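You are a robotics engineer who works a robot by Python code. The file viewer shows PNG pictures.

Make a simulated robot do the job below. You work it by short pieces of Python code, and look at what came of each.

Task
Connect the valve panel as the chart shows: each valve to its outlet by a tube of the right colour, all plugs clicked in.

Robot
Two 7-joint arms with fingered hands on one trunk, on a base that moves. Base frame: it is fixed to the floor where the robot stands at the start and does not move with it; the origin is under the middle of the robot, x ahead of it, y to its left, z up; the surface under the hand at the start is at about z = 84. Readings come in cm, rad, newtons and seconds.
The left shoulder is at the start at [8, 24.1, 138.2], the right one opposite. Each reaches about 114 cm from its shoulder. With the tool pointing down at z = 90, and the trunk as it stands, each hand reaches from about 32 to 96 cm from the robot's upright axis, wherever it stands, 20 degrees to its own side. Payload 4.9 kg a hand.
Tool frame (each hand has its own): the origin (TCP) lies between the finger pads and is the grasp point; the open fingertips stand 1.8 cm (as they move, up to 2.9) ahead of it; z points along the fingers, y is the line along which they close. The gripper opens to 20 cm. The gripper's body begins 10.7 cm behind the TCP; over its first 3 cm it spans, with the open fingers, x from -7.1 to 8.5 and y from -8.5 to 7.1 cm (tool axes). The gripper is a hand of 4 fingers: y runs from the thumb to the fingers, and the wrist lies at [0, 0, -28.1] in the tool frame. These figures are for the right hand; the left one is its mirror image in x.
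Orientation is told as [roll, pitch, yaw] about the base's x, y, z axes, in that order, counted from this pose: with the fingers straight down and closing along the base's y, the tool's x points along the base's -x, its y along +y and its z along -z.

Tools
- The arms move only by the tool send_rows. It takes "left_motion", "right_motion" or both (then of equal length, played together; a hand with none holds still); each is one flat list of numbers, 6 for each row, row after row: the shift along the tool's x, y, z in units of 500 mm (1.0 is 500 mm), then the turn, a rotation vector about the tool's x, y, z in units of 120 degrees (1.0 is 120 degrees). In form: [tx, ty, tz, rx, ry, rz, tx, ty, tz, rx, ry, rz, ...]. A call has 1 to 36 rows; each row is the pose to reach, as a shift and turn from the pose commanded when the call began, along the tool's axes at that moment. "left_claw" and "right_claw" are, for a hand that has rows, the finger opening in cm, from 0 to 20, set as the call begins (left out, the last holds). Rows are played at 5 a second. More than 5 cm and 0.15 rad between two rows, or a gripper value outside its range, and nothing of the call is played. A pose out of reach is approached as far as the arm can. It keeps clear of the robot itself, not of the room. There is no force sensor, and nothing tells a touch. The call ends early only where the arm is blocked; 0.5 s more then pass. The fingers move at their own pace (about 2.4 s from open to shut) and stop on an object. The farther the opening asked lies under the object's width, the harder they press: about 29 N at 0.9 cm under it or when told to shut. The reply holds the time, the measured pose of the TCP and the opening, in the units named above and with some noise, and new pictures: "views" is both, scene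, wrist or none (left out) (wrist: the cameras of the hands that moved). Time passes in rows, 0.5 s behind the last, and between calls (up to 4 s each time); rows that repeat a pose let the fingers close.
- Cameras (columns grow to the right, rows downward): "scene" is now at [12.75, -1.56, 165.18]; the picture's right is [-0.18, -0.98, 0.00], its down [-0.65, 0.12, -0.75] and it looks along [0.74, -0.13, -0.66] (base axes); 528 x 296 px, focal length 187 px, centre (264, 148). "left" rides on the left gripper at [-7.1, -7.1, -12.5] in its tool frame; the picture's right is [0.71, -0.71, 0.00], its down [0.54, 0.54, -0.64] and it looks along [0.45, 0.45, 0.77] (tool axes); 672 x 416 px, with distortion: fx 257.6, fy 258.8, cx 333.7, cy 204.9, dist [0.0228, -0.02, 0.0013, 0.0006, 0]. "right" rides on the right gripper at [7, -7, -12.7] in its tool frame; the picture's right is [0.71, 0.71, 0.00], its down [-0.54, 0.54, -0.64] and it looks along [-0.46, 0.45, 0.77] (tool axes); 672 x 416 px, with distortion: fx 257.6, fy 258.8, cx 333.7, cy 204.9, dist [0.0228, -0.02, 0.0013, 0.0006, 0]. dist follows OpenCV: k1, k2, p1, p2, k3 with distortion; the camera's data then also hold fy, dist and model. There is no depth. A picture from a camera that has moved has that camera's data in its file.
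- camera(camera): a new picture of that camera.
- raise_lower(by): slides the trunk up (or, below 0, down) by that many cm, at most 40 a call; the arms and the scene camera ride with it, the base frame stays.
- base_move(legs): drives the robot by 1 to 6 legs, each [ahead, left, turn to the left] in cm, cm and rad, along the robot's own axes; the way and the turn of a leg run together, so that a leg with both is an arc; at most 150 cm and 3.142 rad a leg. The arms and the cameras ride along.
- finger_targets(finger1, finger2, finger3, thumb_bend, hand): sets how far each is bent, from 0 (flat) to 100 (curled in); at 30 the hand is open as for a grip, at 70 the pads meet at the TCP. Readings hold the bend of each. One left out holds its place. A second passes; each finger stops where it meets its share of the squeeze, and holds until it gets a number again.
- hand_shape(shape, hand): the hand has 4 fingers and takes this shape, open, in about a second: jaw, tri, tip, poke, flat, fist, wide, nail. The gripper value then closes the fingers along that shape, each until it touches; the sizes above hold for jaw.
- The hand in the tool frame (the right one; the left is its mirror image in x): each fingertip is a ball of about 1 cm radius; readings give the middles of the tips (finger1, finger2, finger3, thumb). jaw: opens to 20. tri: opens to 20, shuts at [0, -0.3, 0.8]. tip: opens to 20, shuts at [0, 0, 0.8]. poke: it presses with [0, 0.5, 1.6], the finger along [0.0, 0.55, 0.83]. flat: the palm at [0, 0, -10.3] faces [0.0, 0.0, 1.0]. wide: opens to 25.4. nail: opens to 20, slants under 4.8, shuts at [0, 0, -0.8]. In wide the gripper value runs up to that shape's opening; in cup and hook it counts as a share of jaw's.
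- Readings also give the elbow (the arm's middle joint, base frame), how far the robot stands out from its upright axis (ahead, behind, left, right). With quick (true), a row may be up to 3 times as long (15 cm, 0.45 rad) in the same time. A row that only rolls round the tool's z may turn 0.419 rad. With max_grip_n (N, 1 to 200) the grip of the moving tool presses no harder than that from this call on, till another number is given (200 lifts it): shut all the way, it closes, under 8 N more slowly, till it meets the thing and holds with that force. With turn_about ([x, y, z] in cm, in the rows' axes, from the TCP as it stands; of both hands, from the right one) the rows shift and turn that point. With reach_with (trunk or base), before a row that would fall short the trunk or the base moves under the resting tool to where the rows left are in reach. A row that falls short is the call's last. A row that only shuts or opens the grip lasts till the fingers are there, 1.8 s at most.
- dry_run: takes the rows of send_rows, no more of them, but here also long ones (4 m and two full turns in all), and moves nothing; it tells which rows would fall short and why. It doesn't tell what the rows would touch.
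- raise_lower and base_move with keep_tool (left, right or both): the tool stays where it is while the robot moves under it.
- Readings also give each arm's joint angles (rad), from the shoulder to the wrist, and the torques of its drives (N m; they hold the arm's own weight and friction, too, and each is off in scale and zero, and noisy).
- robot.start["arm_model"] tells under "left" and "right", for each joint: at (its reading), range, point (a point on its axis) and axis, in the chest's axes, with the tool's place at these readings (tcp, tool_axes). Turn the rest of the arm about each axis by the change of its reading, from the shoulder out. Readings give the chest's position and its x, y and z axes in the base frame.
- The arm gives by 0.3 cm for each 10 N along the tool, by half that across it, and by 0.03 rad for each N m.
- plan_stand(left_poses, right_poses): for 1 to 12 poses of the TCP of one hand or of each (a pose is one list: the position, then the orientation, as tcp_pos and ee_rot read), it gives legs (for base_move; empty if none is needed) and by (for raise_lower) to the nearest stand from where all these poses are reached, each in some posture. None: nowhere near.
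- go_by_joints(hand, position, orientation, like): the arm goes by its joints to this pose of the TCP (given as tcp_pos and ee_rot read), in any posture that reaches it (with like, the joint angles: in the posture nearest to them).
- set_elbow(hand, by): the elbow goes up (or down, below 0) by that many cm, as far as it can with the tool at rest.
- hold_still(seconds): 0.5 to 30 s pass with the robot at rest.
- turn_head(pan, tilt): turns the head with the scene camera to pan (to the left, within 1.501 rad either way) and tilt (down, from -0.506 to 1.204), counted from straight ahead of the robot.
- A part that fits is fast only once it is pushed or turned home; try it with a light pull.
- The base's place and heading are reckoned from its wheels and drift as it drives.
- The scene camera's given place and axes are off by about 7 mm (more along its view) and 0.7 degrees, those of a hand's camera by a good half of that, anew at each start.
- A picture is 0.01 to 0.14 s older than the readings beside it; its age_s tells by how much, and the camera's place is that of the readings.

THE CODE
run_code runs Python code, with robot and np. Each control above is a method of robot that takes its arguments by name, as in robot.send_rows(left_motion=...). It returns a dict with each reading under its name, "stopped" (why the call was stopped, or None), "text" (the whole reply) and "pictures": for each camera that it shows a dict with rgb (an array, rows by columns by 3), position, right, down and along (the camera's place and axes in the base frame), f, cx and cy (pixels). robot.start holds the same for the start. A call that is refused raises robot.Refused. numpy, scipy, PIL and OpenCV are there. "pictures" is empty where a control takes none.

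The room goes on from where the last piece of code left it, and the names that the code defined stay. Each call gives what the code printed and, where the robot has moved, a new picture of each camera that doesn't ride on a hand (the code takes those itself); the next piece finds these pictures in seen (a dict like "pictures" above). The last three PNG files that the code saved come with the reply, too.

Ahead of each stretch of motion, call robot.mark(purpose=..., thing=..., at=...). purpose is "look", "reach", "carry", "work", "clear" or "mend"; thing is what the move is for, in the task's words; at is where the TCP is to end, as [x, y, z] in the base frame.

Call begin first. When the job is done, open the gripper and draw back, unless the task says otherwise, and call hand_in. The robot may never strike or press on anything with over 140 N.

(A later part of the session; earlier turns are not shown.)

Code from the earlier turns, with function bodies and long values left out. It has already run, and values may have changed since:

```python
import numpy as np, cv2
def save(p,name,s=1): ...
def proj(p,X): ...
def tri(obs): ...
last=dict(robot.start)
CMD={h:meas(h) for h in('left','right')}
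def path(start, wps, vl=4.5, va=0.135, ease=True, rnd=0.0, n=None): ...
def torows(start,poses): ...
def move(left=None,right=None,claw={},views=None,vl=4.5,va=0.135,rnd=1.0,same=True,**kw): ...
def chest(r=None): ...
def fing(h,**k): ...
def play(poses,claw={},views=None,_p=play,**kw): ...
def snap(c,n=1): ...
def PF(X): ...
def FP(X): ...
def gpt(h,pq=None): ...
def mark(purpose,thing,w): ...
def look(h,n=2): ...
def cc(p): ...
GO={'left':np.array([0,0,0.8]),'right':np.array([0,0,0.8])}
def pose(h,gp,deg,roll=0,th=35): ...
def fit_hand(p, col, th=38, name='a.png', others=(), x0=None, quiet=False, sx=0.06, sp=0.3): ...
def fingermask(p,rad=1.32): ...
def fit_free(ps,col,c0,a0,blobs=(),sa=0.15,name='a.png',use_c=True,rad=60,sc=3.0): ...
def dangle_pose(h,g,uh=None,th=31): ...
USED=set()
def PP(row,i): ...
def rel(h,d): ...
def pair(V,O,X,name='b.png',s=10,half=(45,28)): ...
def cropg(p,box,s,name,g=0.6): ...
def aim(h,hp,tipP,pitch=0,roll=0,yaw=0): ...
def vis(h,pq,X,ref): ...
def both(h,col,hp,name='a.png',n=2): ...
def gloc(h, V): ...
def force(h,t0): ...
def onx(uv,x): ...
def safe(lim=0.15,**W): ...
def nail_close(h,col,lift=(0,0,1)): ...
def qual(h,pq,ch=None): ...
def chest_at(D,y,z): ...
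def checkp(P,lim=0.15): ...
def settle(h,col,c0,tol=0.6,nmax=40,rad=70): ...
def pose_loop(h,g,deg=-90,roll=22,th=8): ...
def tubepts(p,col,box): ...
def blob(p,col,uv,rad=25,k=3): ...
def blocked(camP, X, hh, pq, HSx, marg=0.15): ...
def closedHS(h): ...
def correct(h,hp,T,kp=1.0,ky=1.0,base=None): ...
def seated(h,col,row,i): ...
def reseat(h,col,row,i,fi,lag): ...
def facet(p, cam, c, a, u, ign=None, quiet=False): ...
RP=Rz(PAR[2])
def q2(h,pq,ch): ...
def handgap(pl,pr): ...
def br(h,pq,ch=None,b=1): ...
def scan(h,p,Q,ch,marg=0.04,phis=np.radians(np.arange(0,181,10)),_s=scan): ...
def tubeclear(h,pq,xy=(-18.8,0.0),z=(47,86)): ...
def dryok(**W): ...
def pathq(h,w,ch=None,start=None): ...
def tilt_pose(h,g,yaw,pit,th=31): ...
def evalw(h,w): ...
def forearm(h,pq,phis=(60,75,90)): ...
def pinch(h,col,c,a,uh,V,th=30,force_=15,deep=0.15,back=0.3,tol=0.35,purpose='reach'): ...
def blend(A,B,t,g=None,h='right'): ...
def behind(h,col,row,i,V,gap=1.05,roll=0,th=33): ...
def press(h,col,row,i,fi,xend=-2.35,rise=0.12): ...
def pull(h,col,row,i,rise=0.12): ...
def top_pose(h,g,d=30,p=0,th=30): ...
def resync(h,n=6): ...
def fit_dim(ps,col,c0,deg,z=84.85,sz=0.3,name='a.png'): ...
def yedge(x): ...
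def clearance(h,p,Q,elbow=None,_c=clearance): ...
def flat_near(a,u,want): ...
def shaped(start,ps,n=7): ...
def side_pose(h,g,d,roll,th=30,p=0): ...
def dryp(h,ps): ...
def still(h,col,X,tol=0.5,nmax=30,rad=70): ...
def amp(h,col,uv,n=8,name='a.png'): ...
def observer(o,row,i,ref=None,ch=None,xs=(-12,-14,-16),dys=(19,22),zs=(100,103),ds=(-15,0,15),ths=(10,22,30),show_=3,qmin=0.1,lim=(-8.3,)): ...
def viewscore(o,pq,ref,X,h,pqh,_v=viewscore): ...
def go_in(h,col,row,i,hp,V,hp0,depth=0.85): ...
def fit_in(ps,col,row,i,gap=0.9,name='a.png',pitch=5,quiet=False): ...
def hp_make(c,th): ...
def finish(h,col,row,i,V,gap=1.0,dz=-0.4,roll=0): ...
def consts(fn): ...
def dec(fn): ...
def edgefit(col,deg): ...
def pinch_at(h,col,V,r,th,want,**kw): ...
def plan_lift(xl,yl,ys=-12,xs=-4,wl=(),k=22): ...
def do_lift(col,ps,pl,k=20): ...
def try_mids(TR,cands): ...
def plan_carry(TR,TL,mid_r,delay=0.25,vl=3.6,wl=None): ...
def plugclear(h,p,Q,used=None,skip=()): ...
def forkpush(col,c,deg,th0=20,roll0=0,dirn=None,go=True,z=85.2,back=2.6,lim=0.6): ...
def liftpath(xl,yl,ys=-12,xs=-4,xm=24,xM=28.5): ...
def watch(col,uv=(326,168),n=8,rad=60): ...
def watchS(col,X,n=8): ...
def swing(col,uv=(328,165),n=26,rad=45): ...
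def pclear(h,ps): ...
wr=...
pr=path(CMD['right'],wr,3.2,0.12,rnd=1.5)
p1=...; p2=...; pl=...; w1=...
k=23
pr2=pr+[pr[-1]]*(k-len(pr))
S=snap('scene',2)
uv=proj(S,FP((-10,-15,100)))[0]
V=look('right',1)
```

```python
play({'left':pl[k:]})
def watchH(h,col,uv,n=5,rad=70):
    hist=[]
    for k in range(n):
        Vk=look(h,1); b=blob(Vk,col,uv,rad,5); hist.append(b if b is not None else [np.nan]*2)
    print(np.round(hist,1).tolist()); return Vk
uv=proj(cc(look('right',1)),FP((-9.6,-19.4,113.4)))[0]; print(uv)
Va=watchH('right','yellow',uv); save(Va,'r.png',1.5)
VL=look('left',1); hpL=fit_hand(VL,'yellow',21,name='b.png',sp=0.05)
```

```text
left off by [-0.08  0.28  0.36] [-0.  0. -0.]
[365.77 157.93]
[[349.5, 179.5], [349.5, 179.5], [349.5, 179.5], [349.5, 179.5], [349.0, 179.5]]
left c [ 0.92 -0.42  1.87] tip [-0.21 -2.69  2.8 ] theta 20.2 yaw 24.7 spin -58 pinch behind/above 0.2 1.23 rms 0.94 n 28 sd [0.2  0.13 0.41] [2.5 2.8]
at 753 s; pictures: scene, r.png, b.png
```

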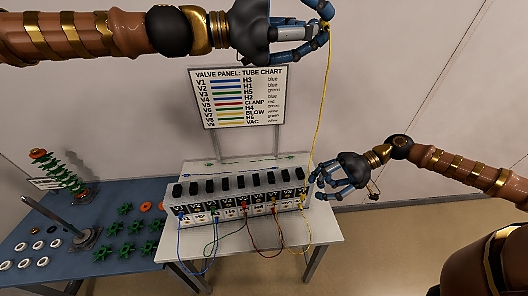

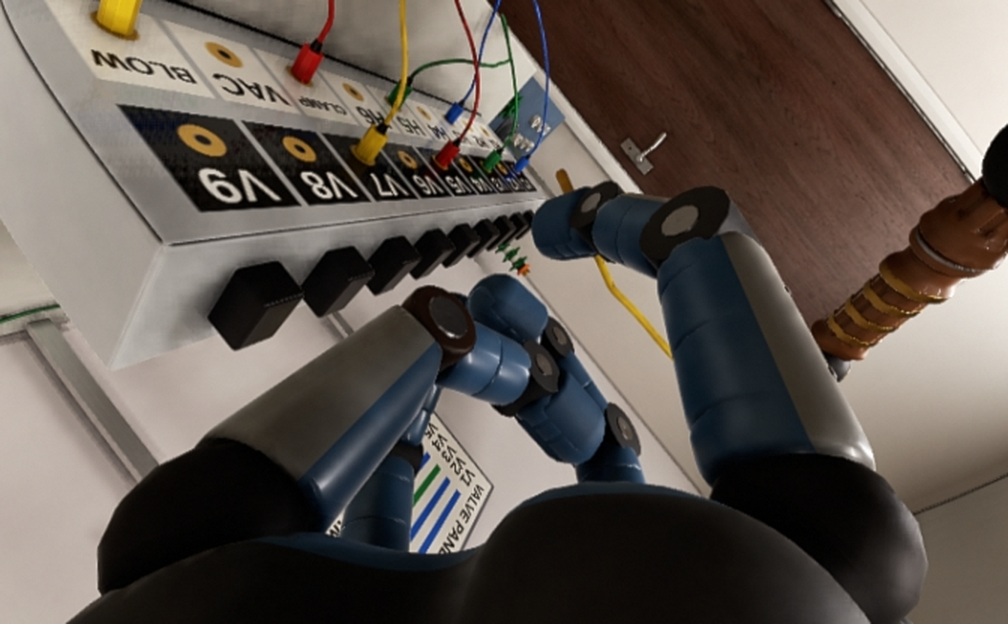

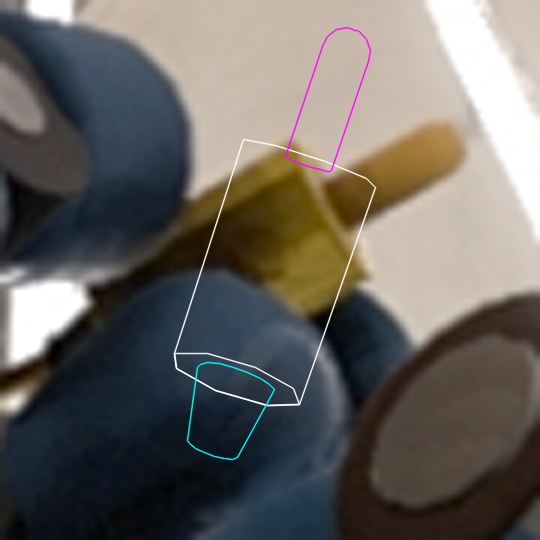

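```python
S=seen['scene']
cropg(S,(285,155,345,205),12,'c.png',0.9)
for uvs in ((311.5,179.5),):
    Xt=tri([(cc(Va),386,145),(S,*uvs)]); print(PF(Xt[0]),Xt[1])
dec(fit_hand); dec(hp_make)
```

```text
[ -9.97 -24.43 115.98] [array([-11.1,  49. ]), array([0.7, 9.7])]
fit_hand : p 'h' [] =>h; toolcam0 + NULL h, p call2 =>cam; fingermask + NULL p 1.3 call2 =>ig, p; 'tips' [] =>T, T; 0 [] T 2 [] + 2 / =>mid; np .radians + NULL|self th call1 =>t; np .array + NULL|self 0 np .cos + NULL|self t call1 unary_negative np .sin + NULL|self t call1 blist3 call1 =>a0; np .array + NULL|self 0 np .sin + NULL|self t call1 unary_negative np .cos + NULL|self t call1 unary_negative blist3 call1 =>u0; np .stack + NULL|self a0 np .cross + NULL|self u0, a0 call2 u0 blist3 1 call2 =>Q0; cam blist1 others get_iter o swap blist0 swap get_iter for_iter =>o; toolcam + NULL cc + NULL o call1 p 'tool' [] call2 list_append jump_backward end_for ; swap =>o; + =>cams; p blist1 list + NULL others call1 + =>ps; ig blist1 others get_iter o swap blist0 swap get_iter for_iter =>o, o; .get + NULL|self 'ign' call1 list_append jump_backward end_for ; swap =>o; + =>igs; x0 if_not_none np .r_ mid a0 0.25 * + u0 0.3 * - 0 0 0 btuple4 [] jump_forward np .array + NULL|self x0 call1 =>x; blist0 (0.1, 0.1, 0.1, 0.05, 0.05, 0. list_extend =>xs; Q0 mid sp sx btuple4 <code object pr at 0x7f2c11bd2 make_function set_function_attribute =>pr; (12, 7) get_iter for_iter =>m; prep + NULL p cam x None 3 binary_slice blist3 frame + NULL x Q0 call2 list_extend col list_append call_intrinsic_1 m ig ('m', 'ign') bconst_key_map2 call_function_ex blist1 =>dats; least_squares + NULL Q0 cam col dats pr btuple5 <code object <lambda> at 0x7f2 make_function set_function_attribute x xs 20 ('x_scale', 'max_nfev') call_kw .x =>x; jump_backward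 end_for ; (2.5, 1.75, 1.75) get_iter for_iter =>rg; zip + NULL ps cams igs call3 get_iter q c i swap blist0 swap get_iter for_iter unpack_sequence =>q; =>c; =>i; edges + NULL q c x None 3 binary_slice blist3 frame + NULL x Q0 call2 list_extend None list_append rg list_append call_intrinsic_1 'ign' i bmap1 call_function_ex list_append jump_backward end_for ; swap =>i; =>c; =>q; =>Es; least_squares + NULL Es Q0 cams pr btuple4 <code object <lambda> at 0x7f2 make_function set_function_attribute x xs 'soft_l1' 25 ('x_scale', 'loss', 'max_nfev' call_kw =>s; s .x =>x; jump_backward end_for ; frame + NULL x Q0 call2 unpack_sequence =>a; =>u; x None 3 binary_slice a DIM 'Lb' [] 2 / DIM 'Lp' [] + * + =>tip; np .sqrt + NULL|self np .diag + NULL|self np .linalg .pinv + NULL|self s .jac .T s .jac @ call1 call1 call1 =>sd; name to_bool if_false Image .fromarray + NULL|self np .hstack + NULL|self zip + NULL ps cams call2 get_iter q c swap blist0 swap get_iter for_iter unpack_sequence =>q; =>c; overlay + NULL q c x None 3 binary_slice a u 6 ('s',) call_kw list_append jump_backward end_for ; swap =>c; =>q; call1 call1 .save + NULL|self name call1 ; quiet to_bool if_true print + NULL h 'c' x None 3 binary_slice 'tip' tip 'theta' round + NULL np .degrees + NULL|self np .arcsin + NULL|self a 2 [] call1 call1 1 call2 'yaw' round + NULL np .degrees + NULL|self x 3 [] call1 1 call2 'spin' round + NULL np .degrees + NULL|self x 5 [] call1 call1 'pinch behind/above' round + NULL x None 3 binary_slice mid - a @ 2 call2 round + NULL mid x None 3 binary_slice - u @ 2 call2 'rms' round + NULL 0.7 float + NULL np .sqrt + NULL|self np .mean + NULL|self s .fun 2 ** call1 call1 call1 * 2 call2 'n' len + NULL s .fun call1 'sd' sd None 3 binary_slice .round + NULL|self 2 call1 np .degrees + NULL|self sd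 3 5 binary_slice call1 .round + NULL|self 1 call1 call21 ; dict + NULL x None 3 binary_slice a u tip x ('c', 'a', 'u', 'tip', 'x') call_kw return_value swap ; swap =>o; reraise swap ; swap =>o; reraise swap ; swap =>i; =>c; =>q; reraise swap ; swap =>c; =>q; reraise
hp_make : np .radians + NULL|self th call1 =>t; np .array + NULL|self 0 np .cos + NULL|self t call1 unary_negative np .sin + NULL|self t call1 blist3 call1 =>a; dict + NULL np .array + NULL|self c float call2 a np .array + NULL|self 0 np .sin + NULL|self t call1 unary_negative np .cos + NULL|self t call1 unary_negative blist3 call1 np .array + NULL|self c call1 2.7 a * + ('c', 'a', 'u', 'tip') call_kw return_value
at 753 s; pictures: c.png
```

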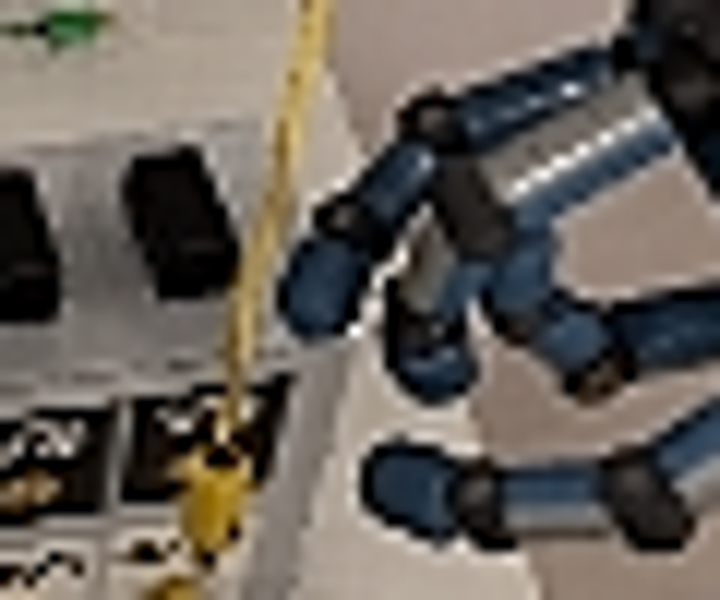

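```python
Xt=tri([(cc(Va),385,143),(S,302.3,195.9)]); Xp=PF(Xt[0]); print(Xp,Xt[1])
best=None
for th in (5,15):
    for yw in (-25,-12):
        r_=fit_hand(VL,'yellow',th,name='b.png',sp=0.05,x0=[0.05,-0.4,1.05,np.radians(yw),0,0])
```

```text
[-11.36 -20.83 113.94] [array([-2.4,  7.8]), array([0.1, 1.8])]
left c [ 0.02 -0.5   0.85] tip [ 0.58 -3.14  0.93] theta 1.5 yaw -11.9 spin -8 pinch behind/above 0.43 -0.26 rms 0.27 n 113 sd [0.07 0.04 0.14] [1.2 2.1]
left c [ 0.02 -0.5   0.85] tip [ 0.58 -3.14  0.93] theta 1.5 yaw -11.9 spin -8 pinch behind/above 0.43 -0.26 rms 0.27 n 113 sd [0.07 0.04 0.14] [1.2 2.1]
left c [ 0.   -0.51  0.78] tip [ 0.72 -3.08  1.22] theta 9.2 yaw -15.6 spin -4 pinch behind/above 0.38 -0.39 rms 0.39 n 119 sd [0.07 0.04 0.13] [1.6 3.2]
left c [ 0.   -0.51  0.78] tip [ 0.72 -3.08  1.22] theta 9.2 yaw -15.6 spin -4 pinch behind/above 0.38 -0.39 rms 0.39 n 119 sd [0.07 0.04 0.13] [1.6 3.2]
at 753 s; pictures: b.png
```

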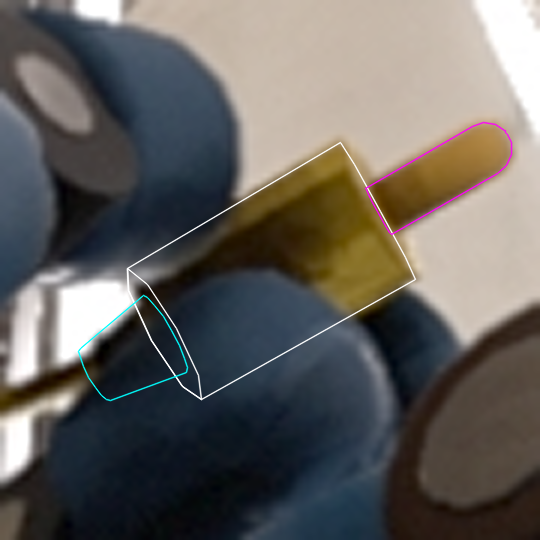

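```python
c0=np.array([-11.3,-20.6,113.7])
w=[dangle_pose('right',c0+np.array([0,-3.4,0.3]),th=28)]
safe(right=w)
mark('mend','yellow tube, its fallen plug',w)
move(right=w,vl=1.4)
Vk=watchH('right','yellow',(340,165),n=4,rad=50); save(Vk,'r.png',1.5)
r=fit_free([Vk],'yellow',c0,(0,0,-1),sa=0.2,sc=1.0,use_c=True)
c,a,u=r
print(facet(Vk,cc(Vk),FP(c),RP@a,RP@u,fingermask(Vk)))
for th in (10,14,18,22,26):
    print(th,{k:round(float(v),1) for k,v in clearance('left',*pose('left',PP(1,8)+np.array([-2.3,0,0.2]),0,0,th)).items() if v<6})
```

```text
right 1 rows {} unreach [] end [ 30 110]
hands gap 31.9 max grip dist 47.4
right off by [ 0.44 -0.71  0.4 ] [ 0.01  0.01 -0.01]
[[338.0, 172.5], [338.5, 172.5], [338.0, 172.5], [346.7, 158.4]]
yellow [-11.1  -20.76 113.78] a [-0.19  0.12 -0.97] u [-0.66 -0.75  0.04] rms 0.21 n 107 sd [0.15 0.07 0.02] [ 0.4  1.8 11.3]
facet: turn -0.5 contrast 1.5 rows 4
(array([-1.  , -0.04,  0.03]), np.float64(1.5310905078813857))
10 {'panel': -1.2, 'valves': 0.1}
14 {'panel': -0.8, 'valves': 0.9}
18 {'panel': -0.3, 'valves': 1.7}
22 {'panel': 0.2, 'valves': 2.4}
26 {'panel': 0.6, 'valves': 2.8}
at 756 s; pictures: scene, r.png, a.png
```

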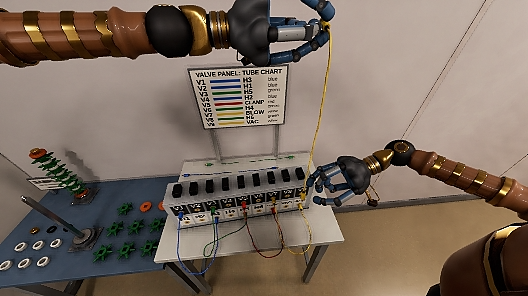

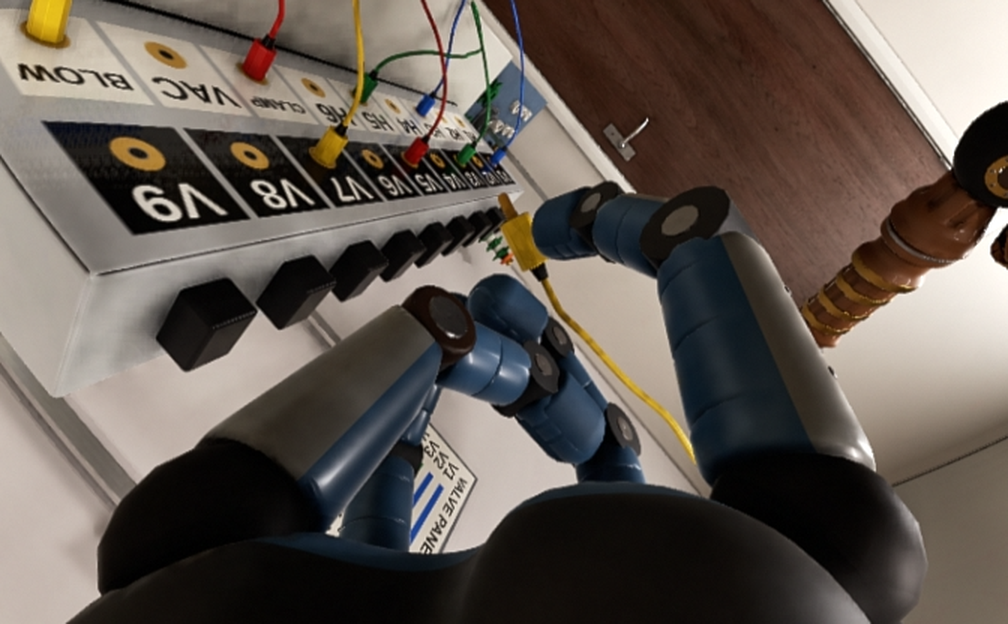

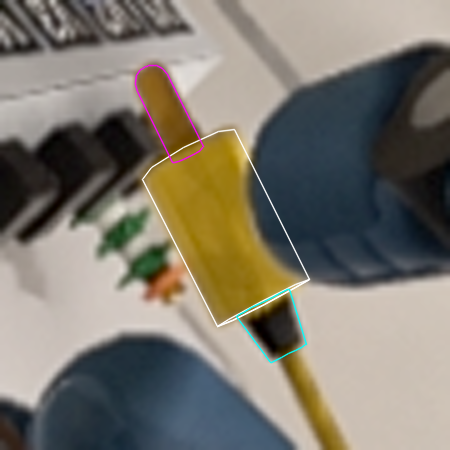

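```python
resync('right',3)
V=look('right',3)
r2=fit_free([V],'yellow',c,a,sa=0.2,sc=0.5,use_c=False)
print(facet(V,cc(V),FP(r2[0]),RP@r2[1],RP@r2[2],fingermask(V)))
if np.linalg.norm(r2[0]-c)<0.35:
    c,a,u=r2
    uh=flat_near(a,u,np.array([0,-1.,0])); print(uh)
```

```text
resync right [ 0.84 -0.2   0.48] [ 0.8  0.6 -0.5]
yellow [-10.96 -21.   113.77] a [-0.2   0.1  -0.97] u [-0.67 -0.74  0.06] rms 0.4 n 103 sd [0.18 0.08 0.03] [ 0.4  1.9 17.8]
facet: turn -8.9 contrast 1.8 rows 4
(array([-0.99, -0.16,  0.02]), np.float64(1.7596305682834883))
[ 0.03 -0.99 -0.11]
at 762 s; pictures: a.png
```

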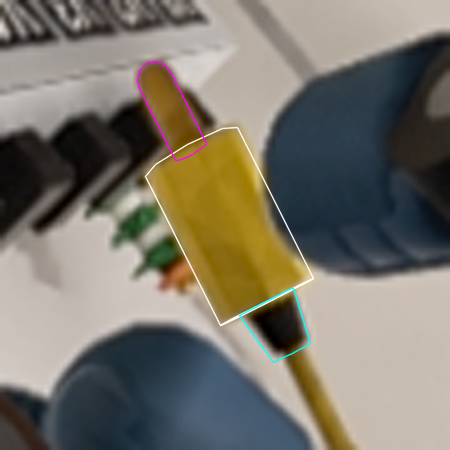

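```python
hpR=pinch('right','yellow',c,a,np.array([0.07,-0.99,-0.11]),V,th=31,deep=0.3,tol=0.28,pre=1.2,purpose='mend')
VL=look('left',1); hpL=fit_hand(VL,'yellow',3,name='c.png',sp=0.05,x0=[0.02,-0.5,0.85,np.radians(-12),0,0])
```

```text
right 2 rows {} unreach [] end [ 30 110]
hands gap 30.7 max grip dist 47.1
right c [ 0.03 -0.44  0.6 ] tip [-0.   -2.73  2.03] theta 31.8 yaw 0.7 spin 2 pinch behind/above 0.26 -0.43 rms 0.42 n 124 sd [0.06 0.05 0.13] [0.6 1.3]
offset x,along,up 0.03 -0.03 0.09
right [67.0, 81.0, 67.0, 100.0] [[1.85, -0.04, 0.81], [-0.03, -0.6, -1.57], [-1.72, -0.08, 0.84], [0.01, 3.33, -5.35]] 5.72
spacing 3.06 [[1.53, -0.08, 1.09], [0.05, -0.54, -1.57], [-1.53, 0.0, 1.09], [-0.05, 3.29, -5.25]]
right c [ 0.07 -0.49  1.22] tip [ 0.1  -2.86  2.52] theta 28.7 yaw -0.6 spin 1 pinch behind/above 0.46 -0.1 rms 0.35 n 107 sd [0.07 0.05 0.15] [0.9 1.5]
facet: turn 5.8 contrast 1.9 rows 4
left c [ 0.04 -0.52  0.86] tip [ 0.56 -3.16  0.8 ] theta -1.3 yaw -11.3 spin -7 pinch behind/above 0.46 -0.23 rms 0.23 n 114 sd [0.06 0.03 0.12] [1.  1.7]
at 769 s; pictures: scene, a.png, b.png, c.png
```

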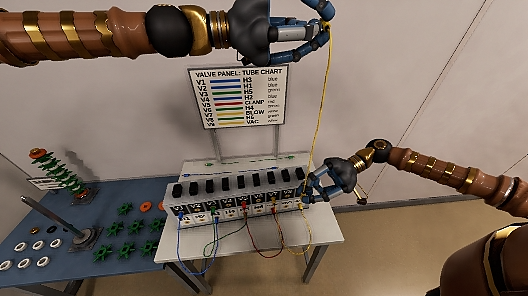

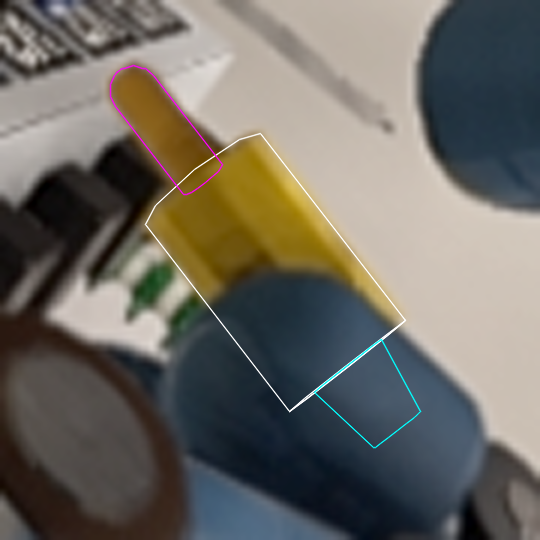

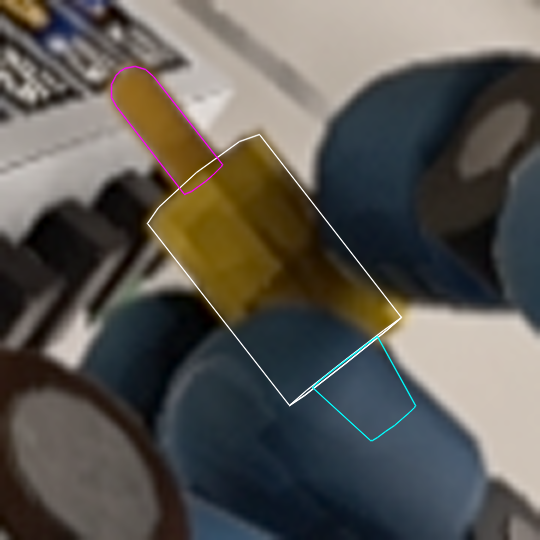

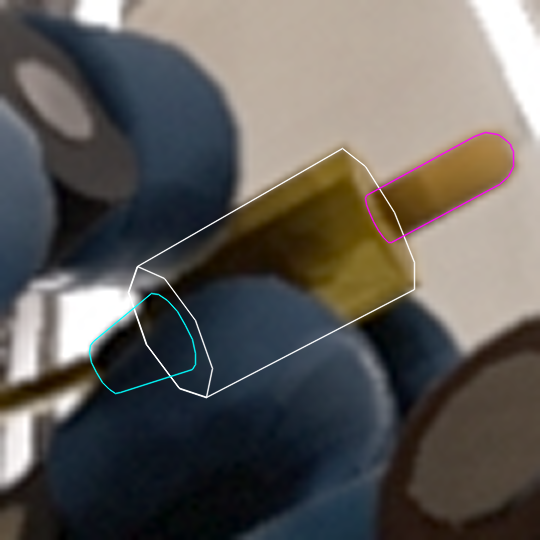

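```python
def pairpath(WL,WR,vl=3.6,va=0.12,n=5):
    A=CMD['left'];B=CMD['right'];pl=[];pr=[]
    for a_,b_ in zip(WL,WR):
        N=max(len(path(A,[a_],vl,va,ease=False)),len(path(B,[b_],vl,va,ease=False)))
        pl+=path(A,[a_],vl,va,ease=False,n=N); pr+=path(B,[b_],vl,va,ease=False,n=N); A,B=a_,b_
    pl=shaped(CMD['left'],pl,n); pr=shaped(CMD['right'],pr,n)
    ok=checkp({'left':pl,'right':pr},0.5); ok2=dryp('left',pl) and dryp('right',pr)
    print(ok,ok2,pclear('left',pl),pclear('right',pr))
    return pl,pr,ok and ok2
H=PP(1,8)
hpA=hp_make([0.03,-0.5,0.95],3); a_=hpA['a']+np.array([0.1,0,0]); hpA['a']=a_/np.linalg.norm(a_); hpA['tip']=hpA['c']+2.7*hpA['a']
TL=aim('left',hpA,H+np.array([-1.5,0,0]),pitch=22)
print(gpt('left',TL),np.degrees(np.arccos(-TL[1][2,2])).round(1),clearance('left',*TL)['panel'])
ob2=observer('right',1,8,xs=(-9,-11),dys=(15.5,17),zs=(97,100),ds=(0,),ths=(22,30),rolls=(0,15,30),show_=4)
```

```text
[ -4.52 -25.57  96.38] 25.0 2.73468575800637
((-9, -42.5, 97), 0, (0, 30), 0.89, 29, 77, 3.3, -9.7, [153.0, 230.0]) 0.11
((-11, -42.5, 97), 0, (0, 22), 0.89, 29, 77, 3.7, -9.5, [126.0, 219.0]) 0.12
((-9, -42.5, 97), 0, (15, 30), 0.83, 31, 84, 4.0, -9.7, [195.0, 212.0]) 0.21
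((-11, -41.0, 97), 0, (15, 22), 0.83, 30, 82, 3.7, -9.5, [172.0, 190.0]) 0.2
at 769 s; pictures: none, as the robot has not moved
```

```python
TO=side_pose('right',(-10,-42,97),0,28,24)
A=CMD['left'];B=CMD['right']
WL=[blend(A,TL,0.12,g=np.array([-5,-19,142.]),h='left'),blend(A,TL,0.45,g=np.array([-6,-20,118.]),h='left'),blend(A,TL,0.9,g=np.array([-6.3,-24.5,101.]),h='left'),TL]
WR=[blend(B,TO,0.25,g=np.array([-11.5,-31,112.])),blend(B,TO,0.75,g=np.array([-11,-40,104.])),TO,TO]
pl,pr,ok=pairpath(WL,WR)
print(len(pl),round(min(q2('left',x,chest()) for x in pl[::2]),2),round(min(q2('right',x,chest()) for x in pr[::2]),2))
```

```text
left 28 rows {'panel': 2.7, 'valves': 4.9} unreach []
right 28 rows {} unreach []
hands gap 5.5 max grip dist 46.9
left hand would fall short: row 26, 27, 28, 29 (row 26: the arm would meet the other arm; short by 1.3 cm and 0.052 rad; the last pose is in reach with the trunk moved by -5.0 cm; with reach_with the robot looks for a place from which the rows are in reach)
left fingertips at the last pose, as now bent (base frame): [[58.4, 7.7, 96.3], [56.8, 7.3, 99.0], [56.0, 5.5, 96.3], [53.0, 10.6, 100.7]]
True False {} {}
28 0.29 0.18
at 769 s; pictures: scene
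```

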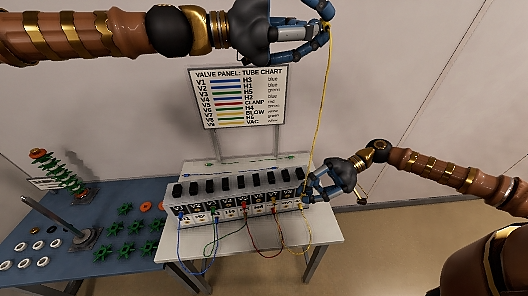

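```python
def dry2(pl,pr):
    s=int(np.ceil(len(pl)/35))
    a=list(pl[s-1::s]); b=list(pr[s-1::s])
    if s>1: a.append(pl[-1]); b.append(pr[-1])
    t=robot.dry_run(left_motion=torows(CMD['left'],a[-36:]),right_motion=torows(CMD['right'],b[-36:]))['text']
    if 'fall short' in t: print(t[:400]); return False
    return True
def pairpath(WL,WR,vl=3.6,va=0.12,n=5):
    A=CMD['left'];B=CMD['right'];pl=[];pr=[]
    for a_,b_ in zip(WL,WR):
        N=max(len(path(A,[a_],vl,va,ease=False)),len(path(B,[b_],vl,va,ease=False)))
        pl+=path(A,[a_],vl,va,ease=False,n=N); pr+=path(B,[b_],vl,va,ease=False,n=N); A,B=a_,b_
    pl=shaped(CMD['left'],pl,n); pr=shaped(CMD['right'],pr,n)
    ok=checkp({'left':pl,'right':pr},0.5); ok2=dry2(pl,pr)
    print(ok,ok2,pclear('left',pl),pclear('right',pr))
    return pl,pr,ok and ok2
assert dry2(pl,pr)
mark('carry','yellow tube, plug to V9',pl)
play({'left':pl,'right':pr})
hp,V,O=both('left','yellow',hpA)
save(V,'l.png',1.5); save(O,'r.png',1.5); print(H)
```

```text
left off by [0.07 0.08 0.33] [-0.  0.  0.]
left tip [ -1.76 -25.36  97.67] yaw -0.3 pitch 23.8 | tool tip [ 0.33 -3.2   1.01] theta 1.2 behind 0.49 rms 0.34 [109, 48]
[  0.   -25.55  97.47]
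at 775 s; pictures: scene, a.png, l.png, r.png
```

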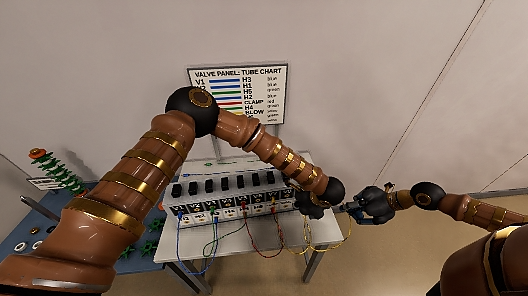

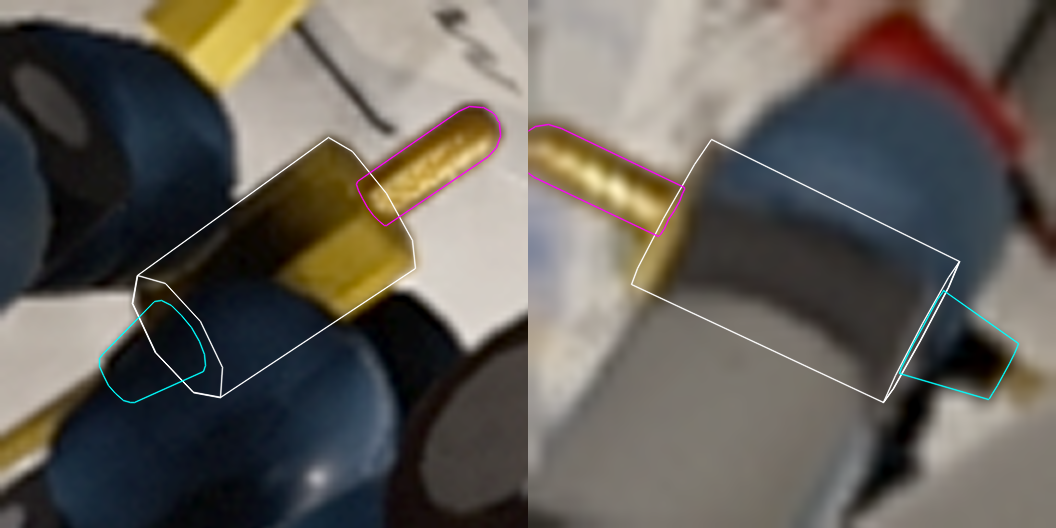

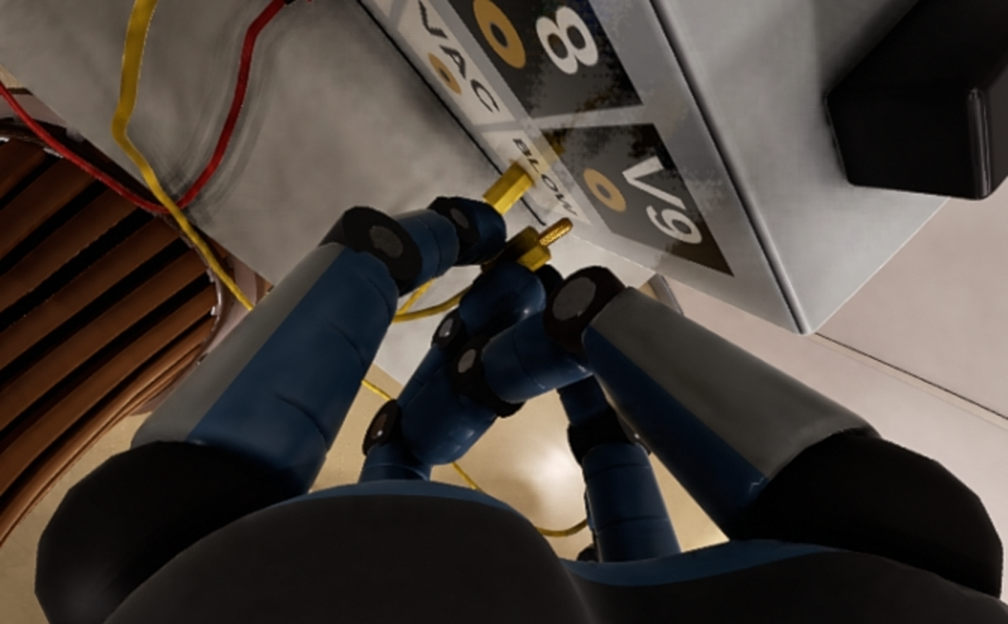

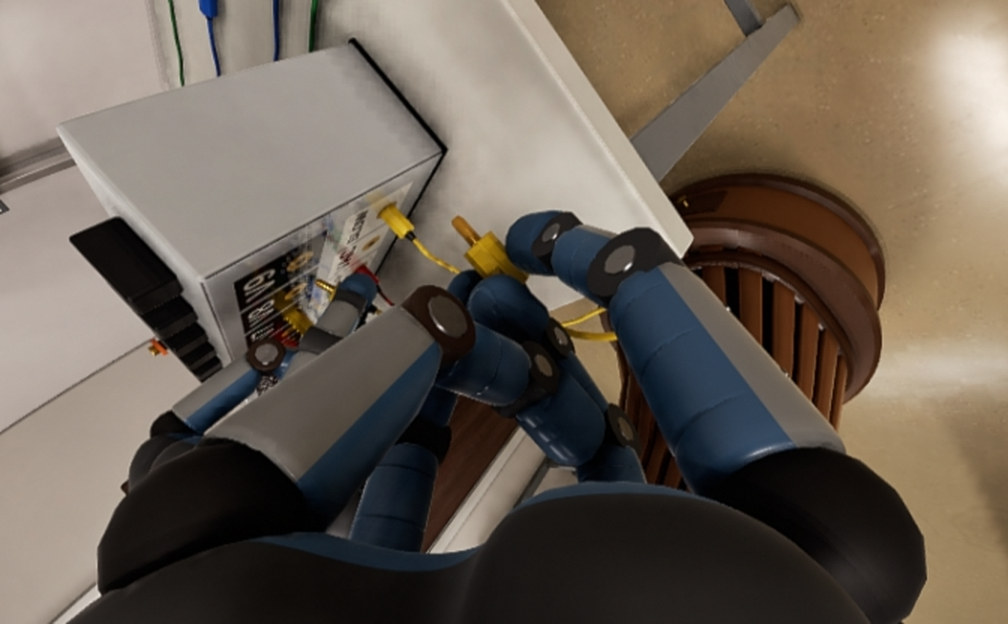

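```python
hq=dict(hp); hq['tipP']=hp['tipP']-np.array([0,0,0.1])
fi,V,O=go_in('left','yellow',1,8,hq,V,hp,depth=0.55)
```

```text
left tip [ -1.85 -25.2   97.96] yaw 1.5 pitch 26.5 | tool tip [ 0.18 -3.27  0.71] theta -1.6 behind 0.55 rms 0.24 [108]
left 1 rows {'panel': 0.4, 'valves': 2.6} unreach [] end [ 30 120]
hands gap 6.4 max grip dist 18.3
gap 1.12 yaw 1.1 pitch 2.8 rear [ -3.61 -25.62  97.3 ] grip pt [ -2.43 -25.61  97.57] rms 0.38 [21, 7] shift [ 0.   -0.01 -0.04]
[[-1.55, -0.09, 1.13], [-0.04, -0.5, -1.6], [1.49, 0.1, 1.0], [0.01, 3.28, -5.32]] [ -2.37 -25.71  97.72] [ -2.19 -25.81  97.54]
at 779 s; pictures: scene, a.png, b.png
```

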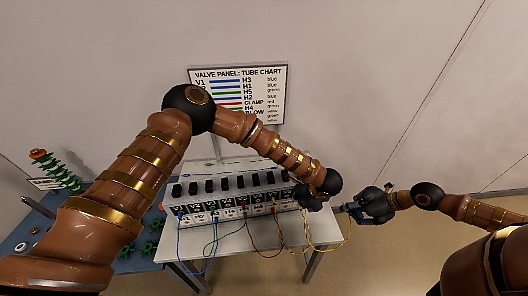

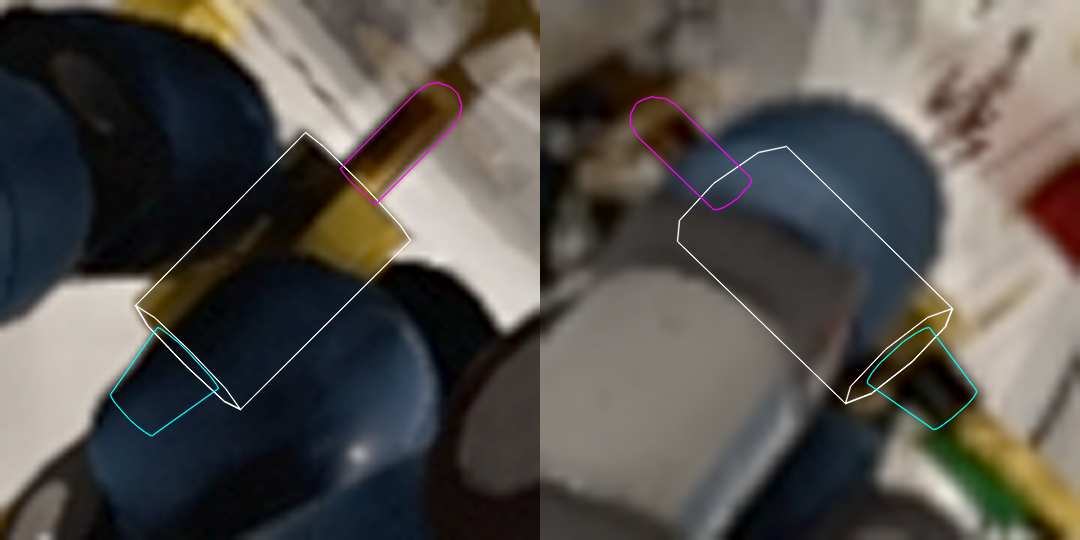

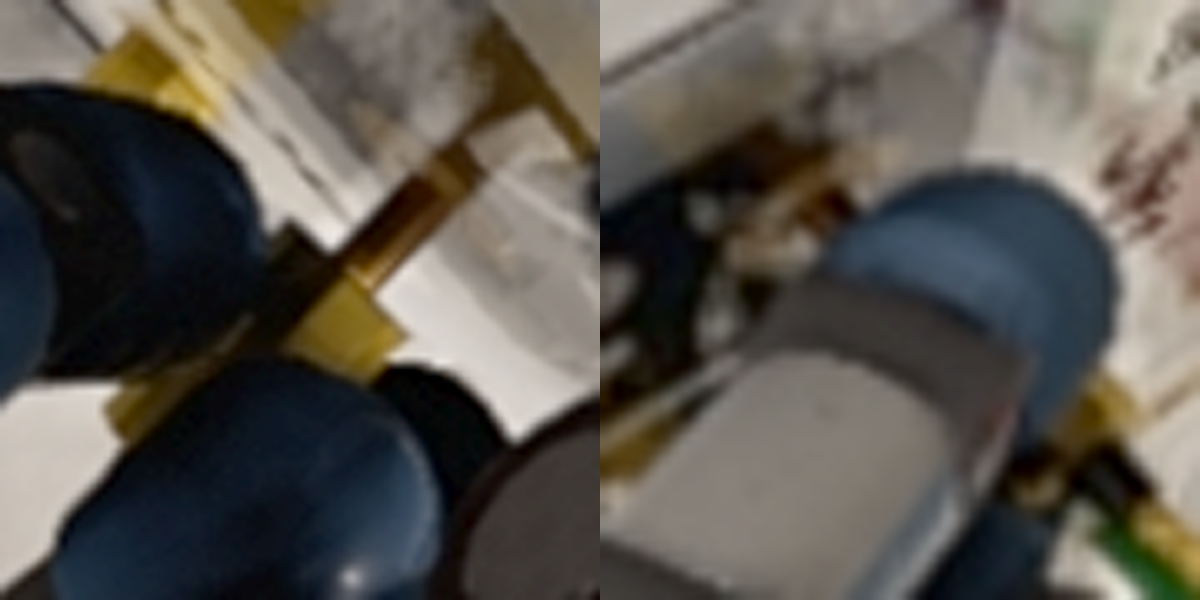

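```python
def behind(h,col,row,i,V,gap=1.05,roll=0,th=33,dz=-0.4,op=65):
    H=PP(row,i); oh='right' if h=='left' else 'left'
    g=gloc(h,V)
    off=0.5*((gpt(h)-g)+(PF(V['tool'][0]+V['tool'][1]@GO[h])-g))
    w=[pose(h,H+np.array([-(gap+2.5+0.92),0,dz])+off,0,roll,th)]
    safe(**{h:w})
    mark('work',col+' tube, plug in its port',w)
    fing(h,finger1=op,finger3=op)
    T=np.array(last[h+'_fingertips'])
    if min(abs(T[0][0]),abs(T[2][0]))<2.0:
        fing(h,finger1=op-1.5,finger3=op-1.5); T=np.array(last[h+'_fingertips'])
    assert min(abs(T[0][0]),abs(T[2][0]))>2.0,'fingers not open'
    move(**{h:w},vl=1.0,va=0.06,max_grip_n=30)
    V=look(h);O=look(oh)
    fi=fit_in([V,O],col,row,i,gap=gap,pitch=3)
    pair(V,O,H+np.array([-2,0,0]))
    return fi,V,O
fi,V,O=finish('left','yellow',1,8,V,gap=1.1,dz=-0.4)
print(USED)
```

```text
left 2 rows {'panel': 2.0, 'valves': 4.2} unreach [] end [ 30 120]
hands gap 4.7 max grip dist 17.9
left [64.0, 81.0, 64.0, 100.0] [[-2.34, 0.07, 1.02], [0.0, -0.56, -1.55], [2.45, -0.01, 1.07], [0.02, 3.2, -5.37]] 6.05
gap 1.09 yaw -4.6 pitch 4.2 rear [ -3.57 -25.27  97.21] grip pt [ -4.68 -25.48  97.3 ] rms 0.39 [4, 15] shift [ 0.  0. -0.]
left [71.0, 81.0, 71.0, 100.0] [[-0.8, -0.02, 0.67], [-0.12, -0.62, -1.61], [0.77, -0.01, 0.71], [-0.04, 3.35, -5.31]] 5.43
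left off by [0.18 0.14 0.23] [ 0. -0.  0.]
force [-0.1 -0.3  0.2] [-0.8, -0.02, 0.67] [0.77, -0.01, 0.71]
gap 0.71 yaw -3.2 pitch 2.1 rear [ -3.2  -25.37  97.35] grip pt [ -2.27 -25.56  97.53] rms 0.21 [3, 5] shift [-0. -0.  0.]
{(1, 2), (0, 4), (1, 4), (0, 6), (0, 2), (1, 0), (1, 6), (0, 8)}
at 785 s; pictures: scene, c.png, a.png, b.png
```

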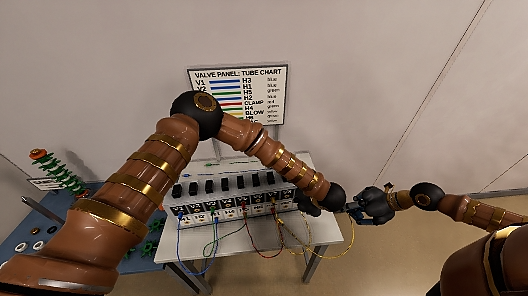

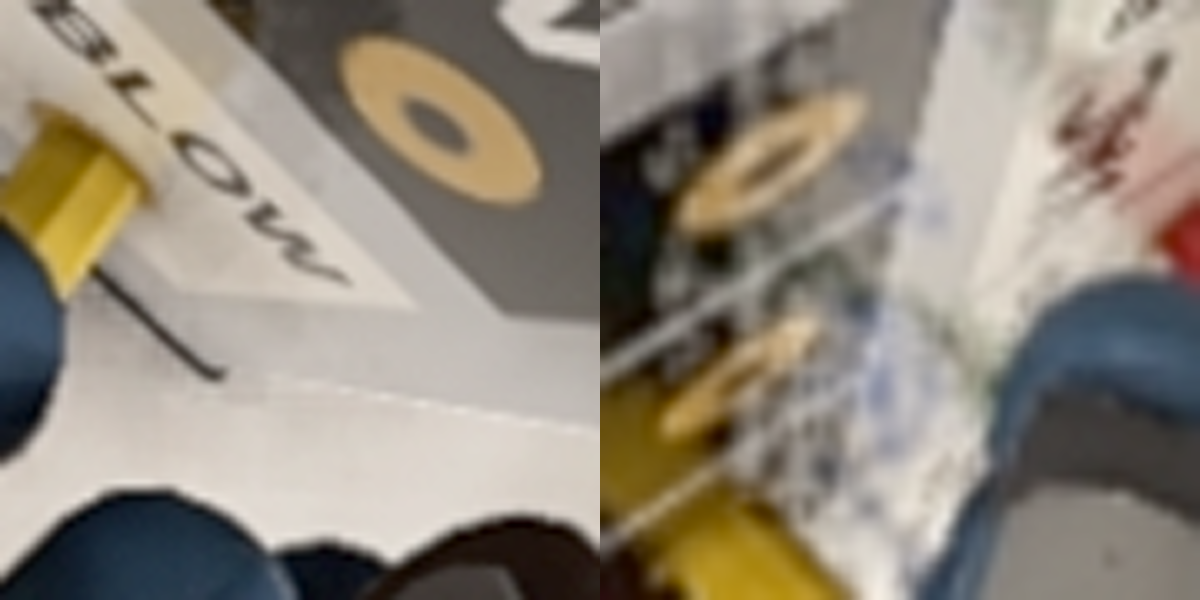

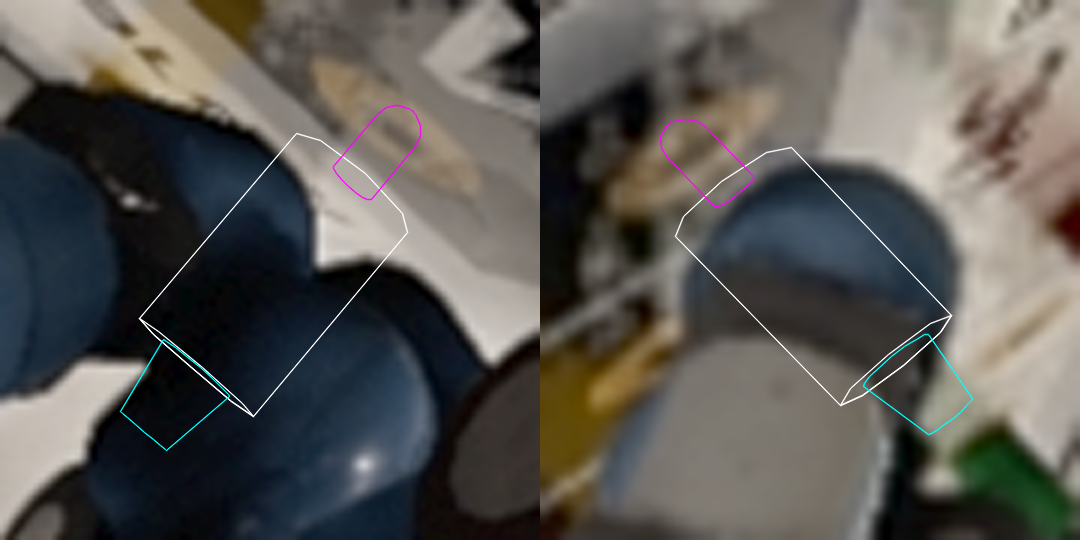

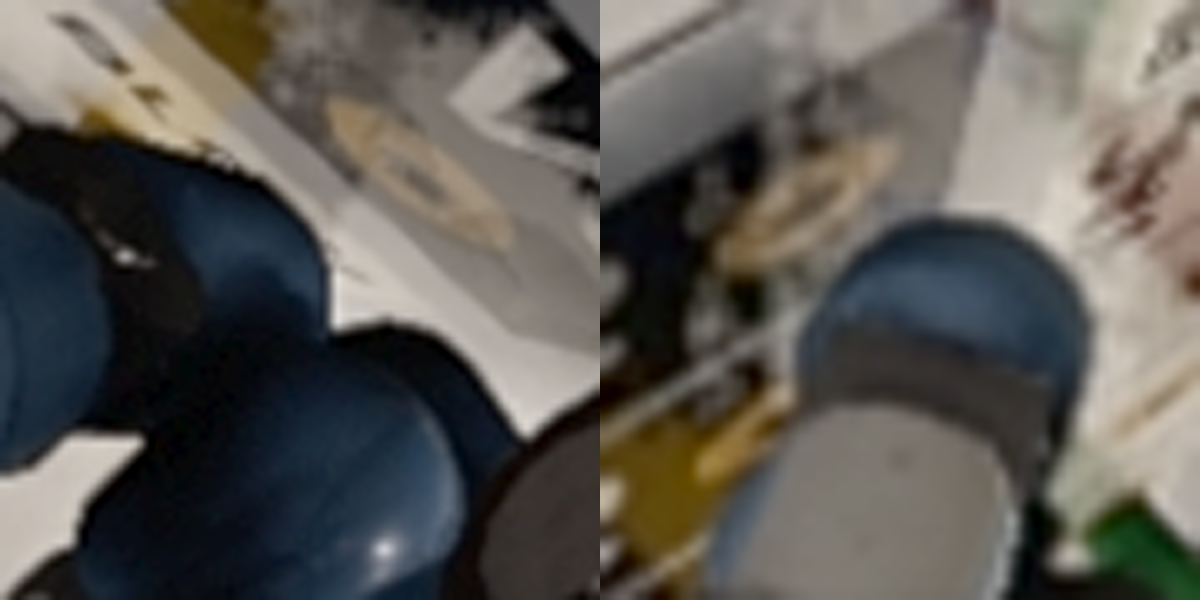

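```python
O=look('right',1); save(O,'r.png',1.5)
hpR=fit_hand(O,'yellow',26,name=None,sp=0.05)
V=look('left',1); save(V,'l.png',1.5)
S=snap('scene',2); uv=proj(S,FP((-10,-28,88)))[0]
cropg(S,(int(uv[0])-55,int(uv[1])-45,int(uv[0])+65,int(uv[1])+55),8,'c.png',0.8)
```

```text
right c [ 0.13 -0.49  1.16] tip [ 0.03 -2.97  2.24] theta 23.5 yaw 2.0 spin 1 pinch behind/above 0.41 -0.12 rms 0.22 n 115 sd [0.05 0.04 0.11] [0.7 1.4]
at 785 s; pictures: r.png, l.png, c.png
```

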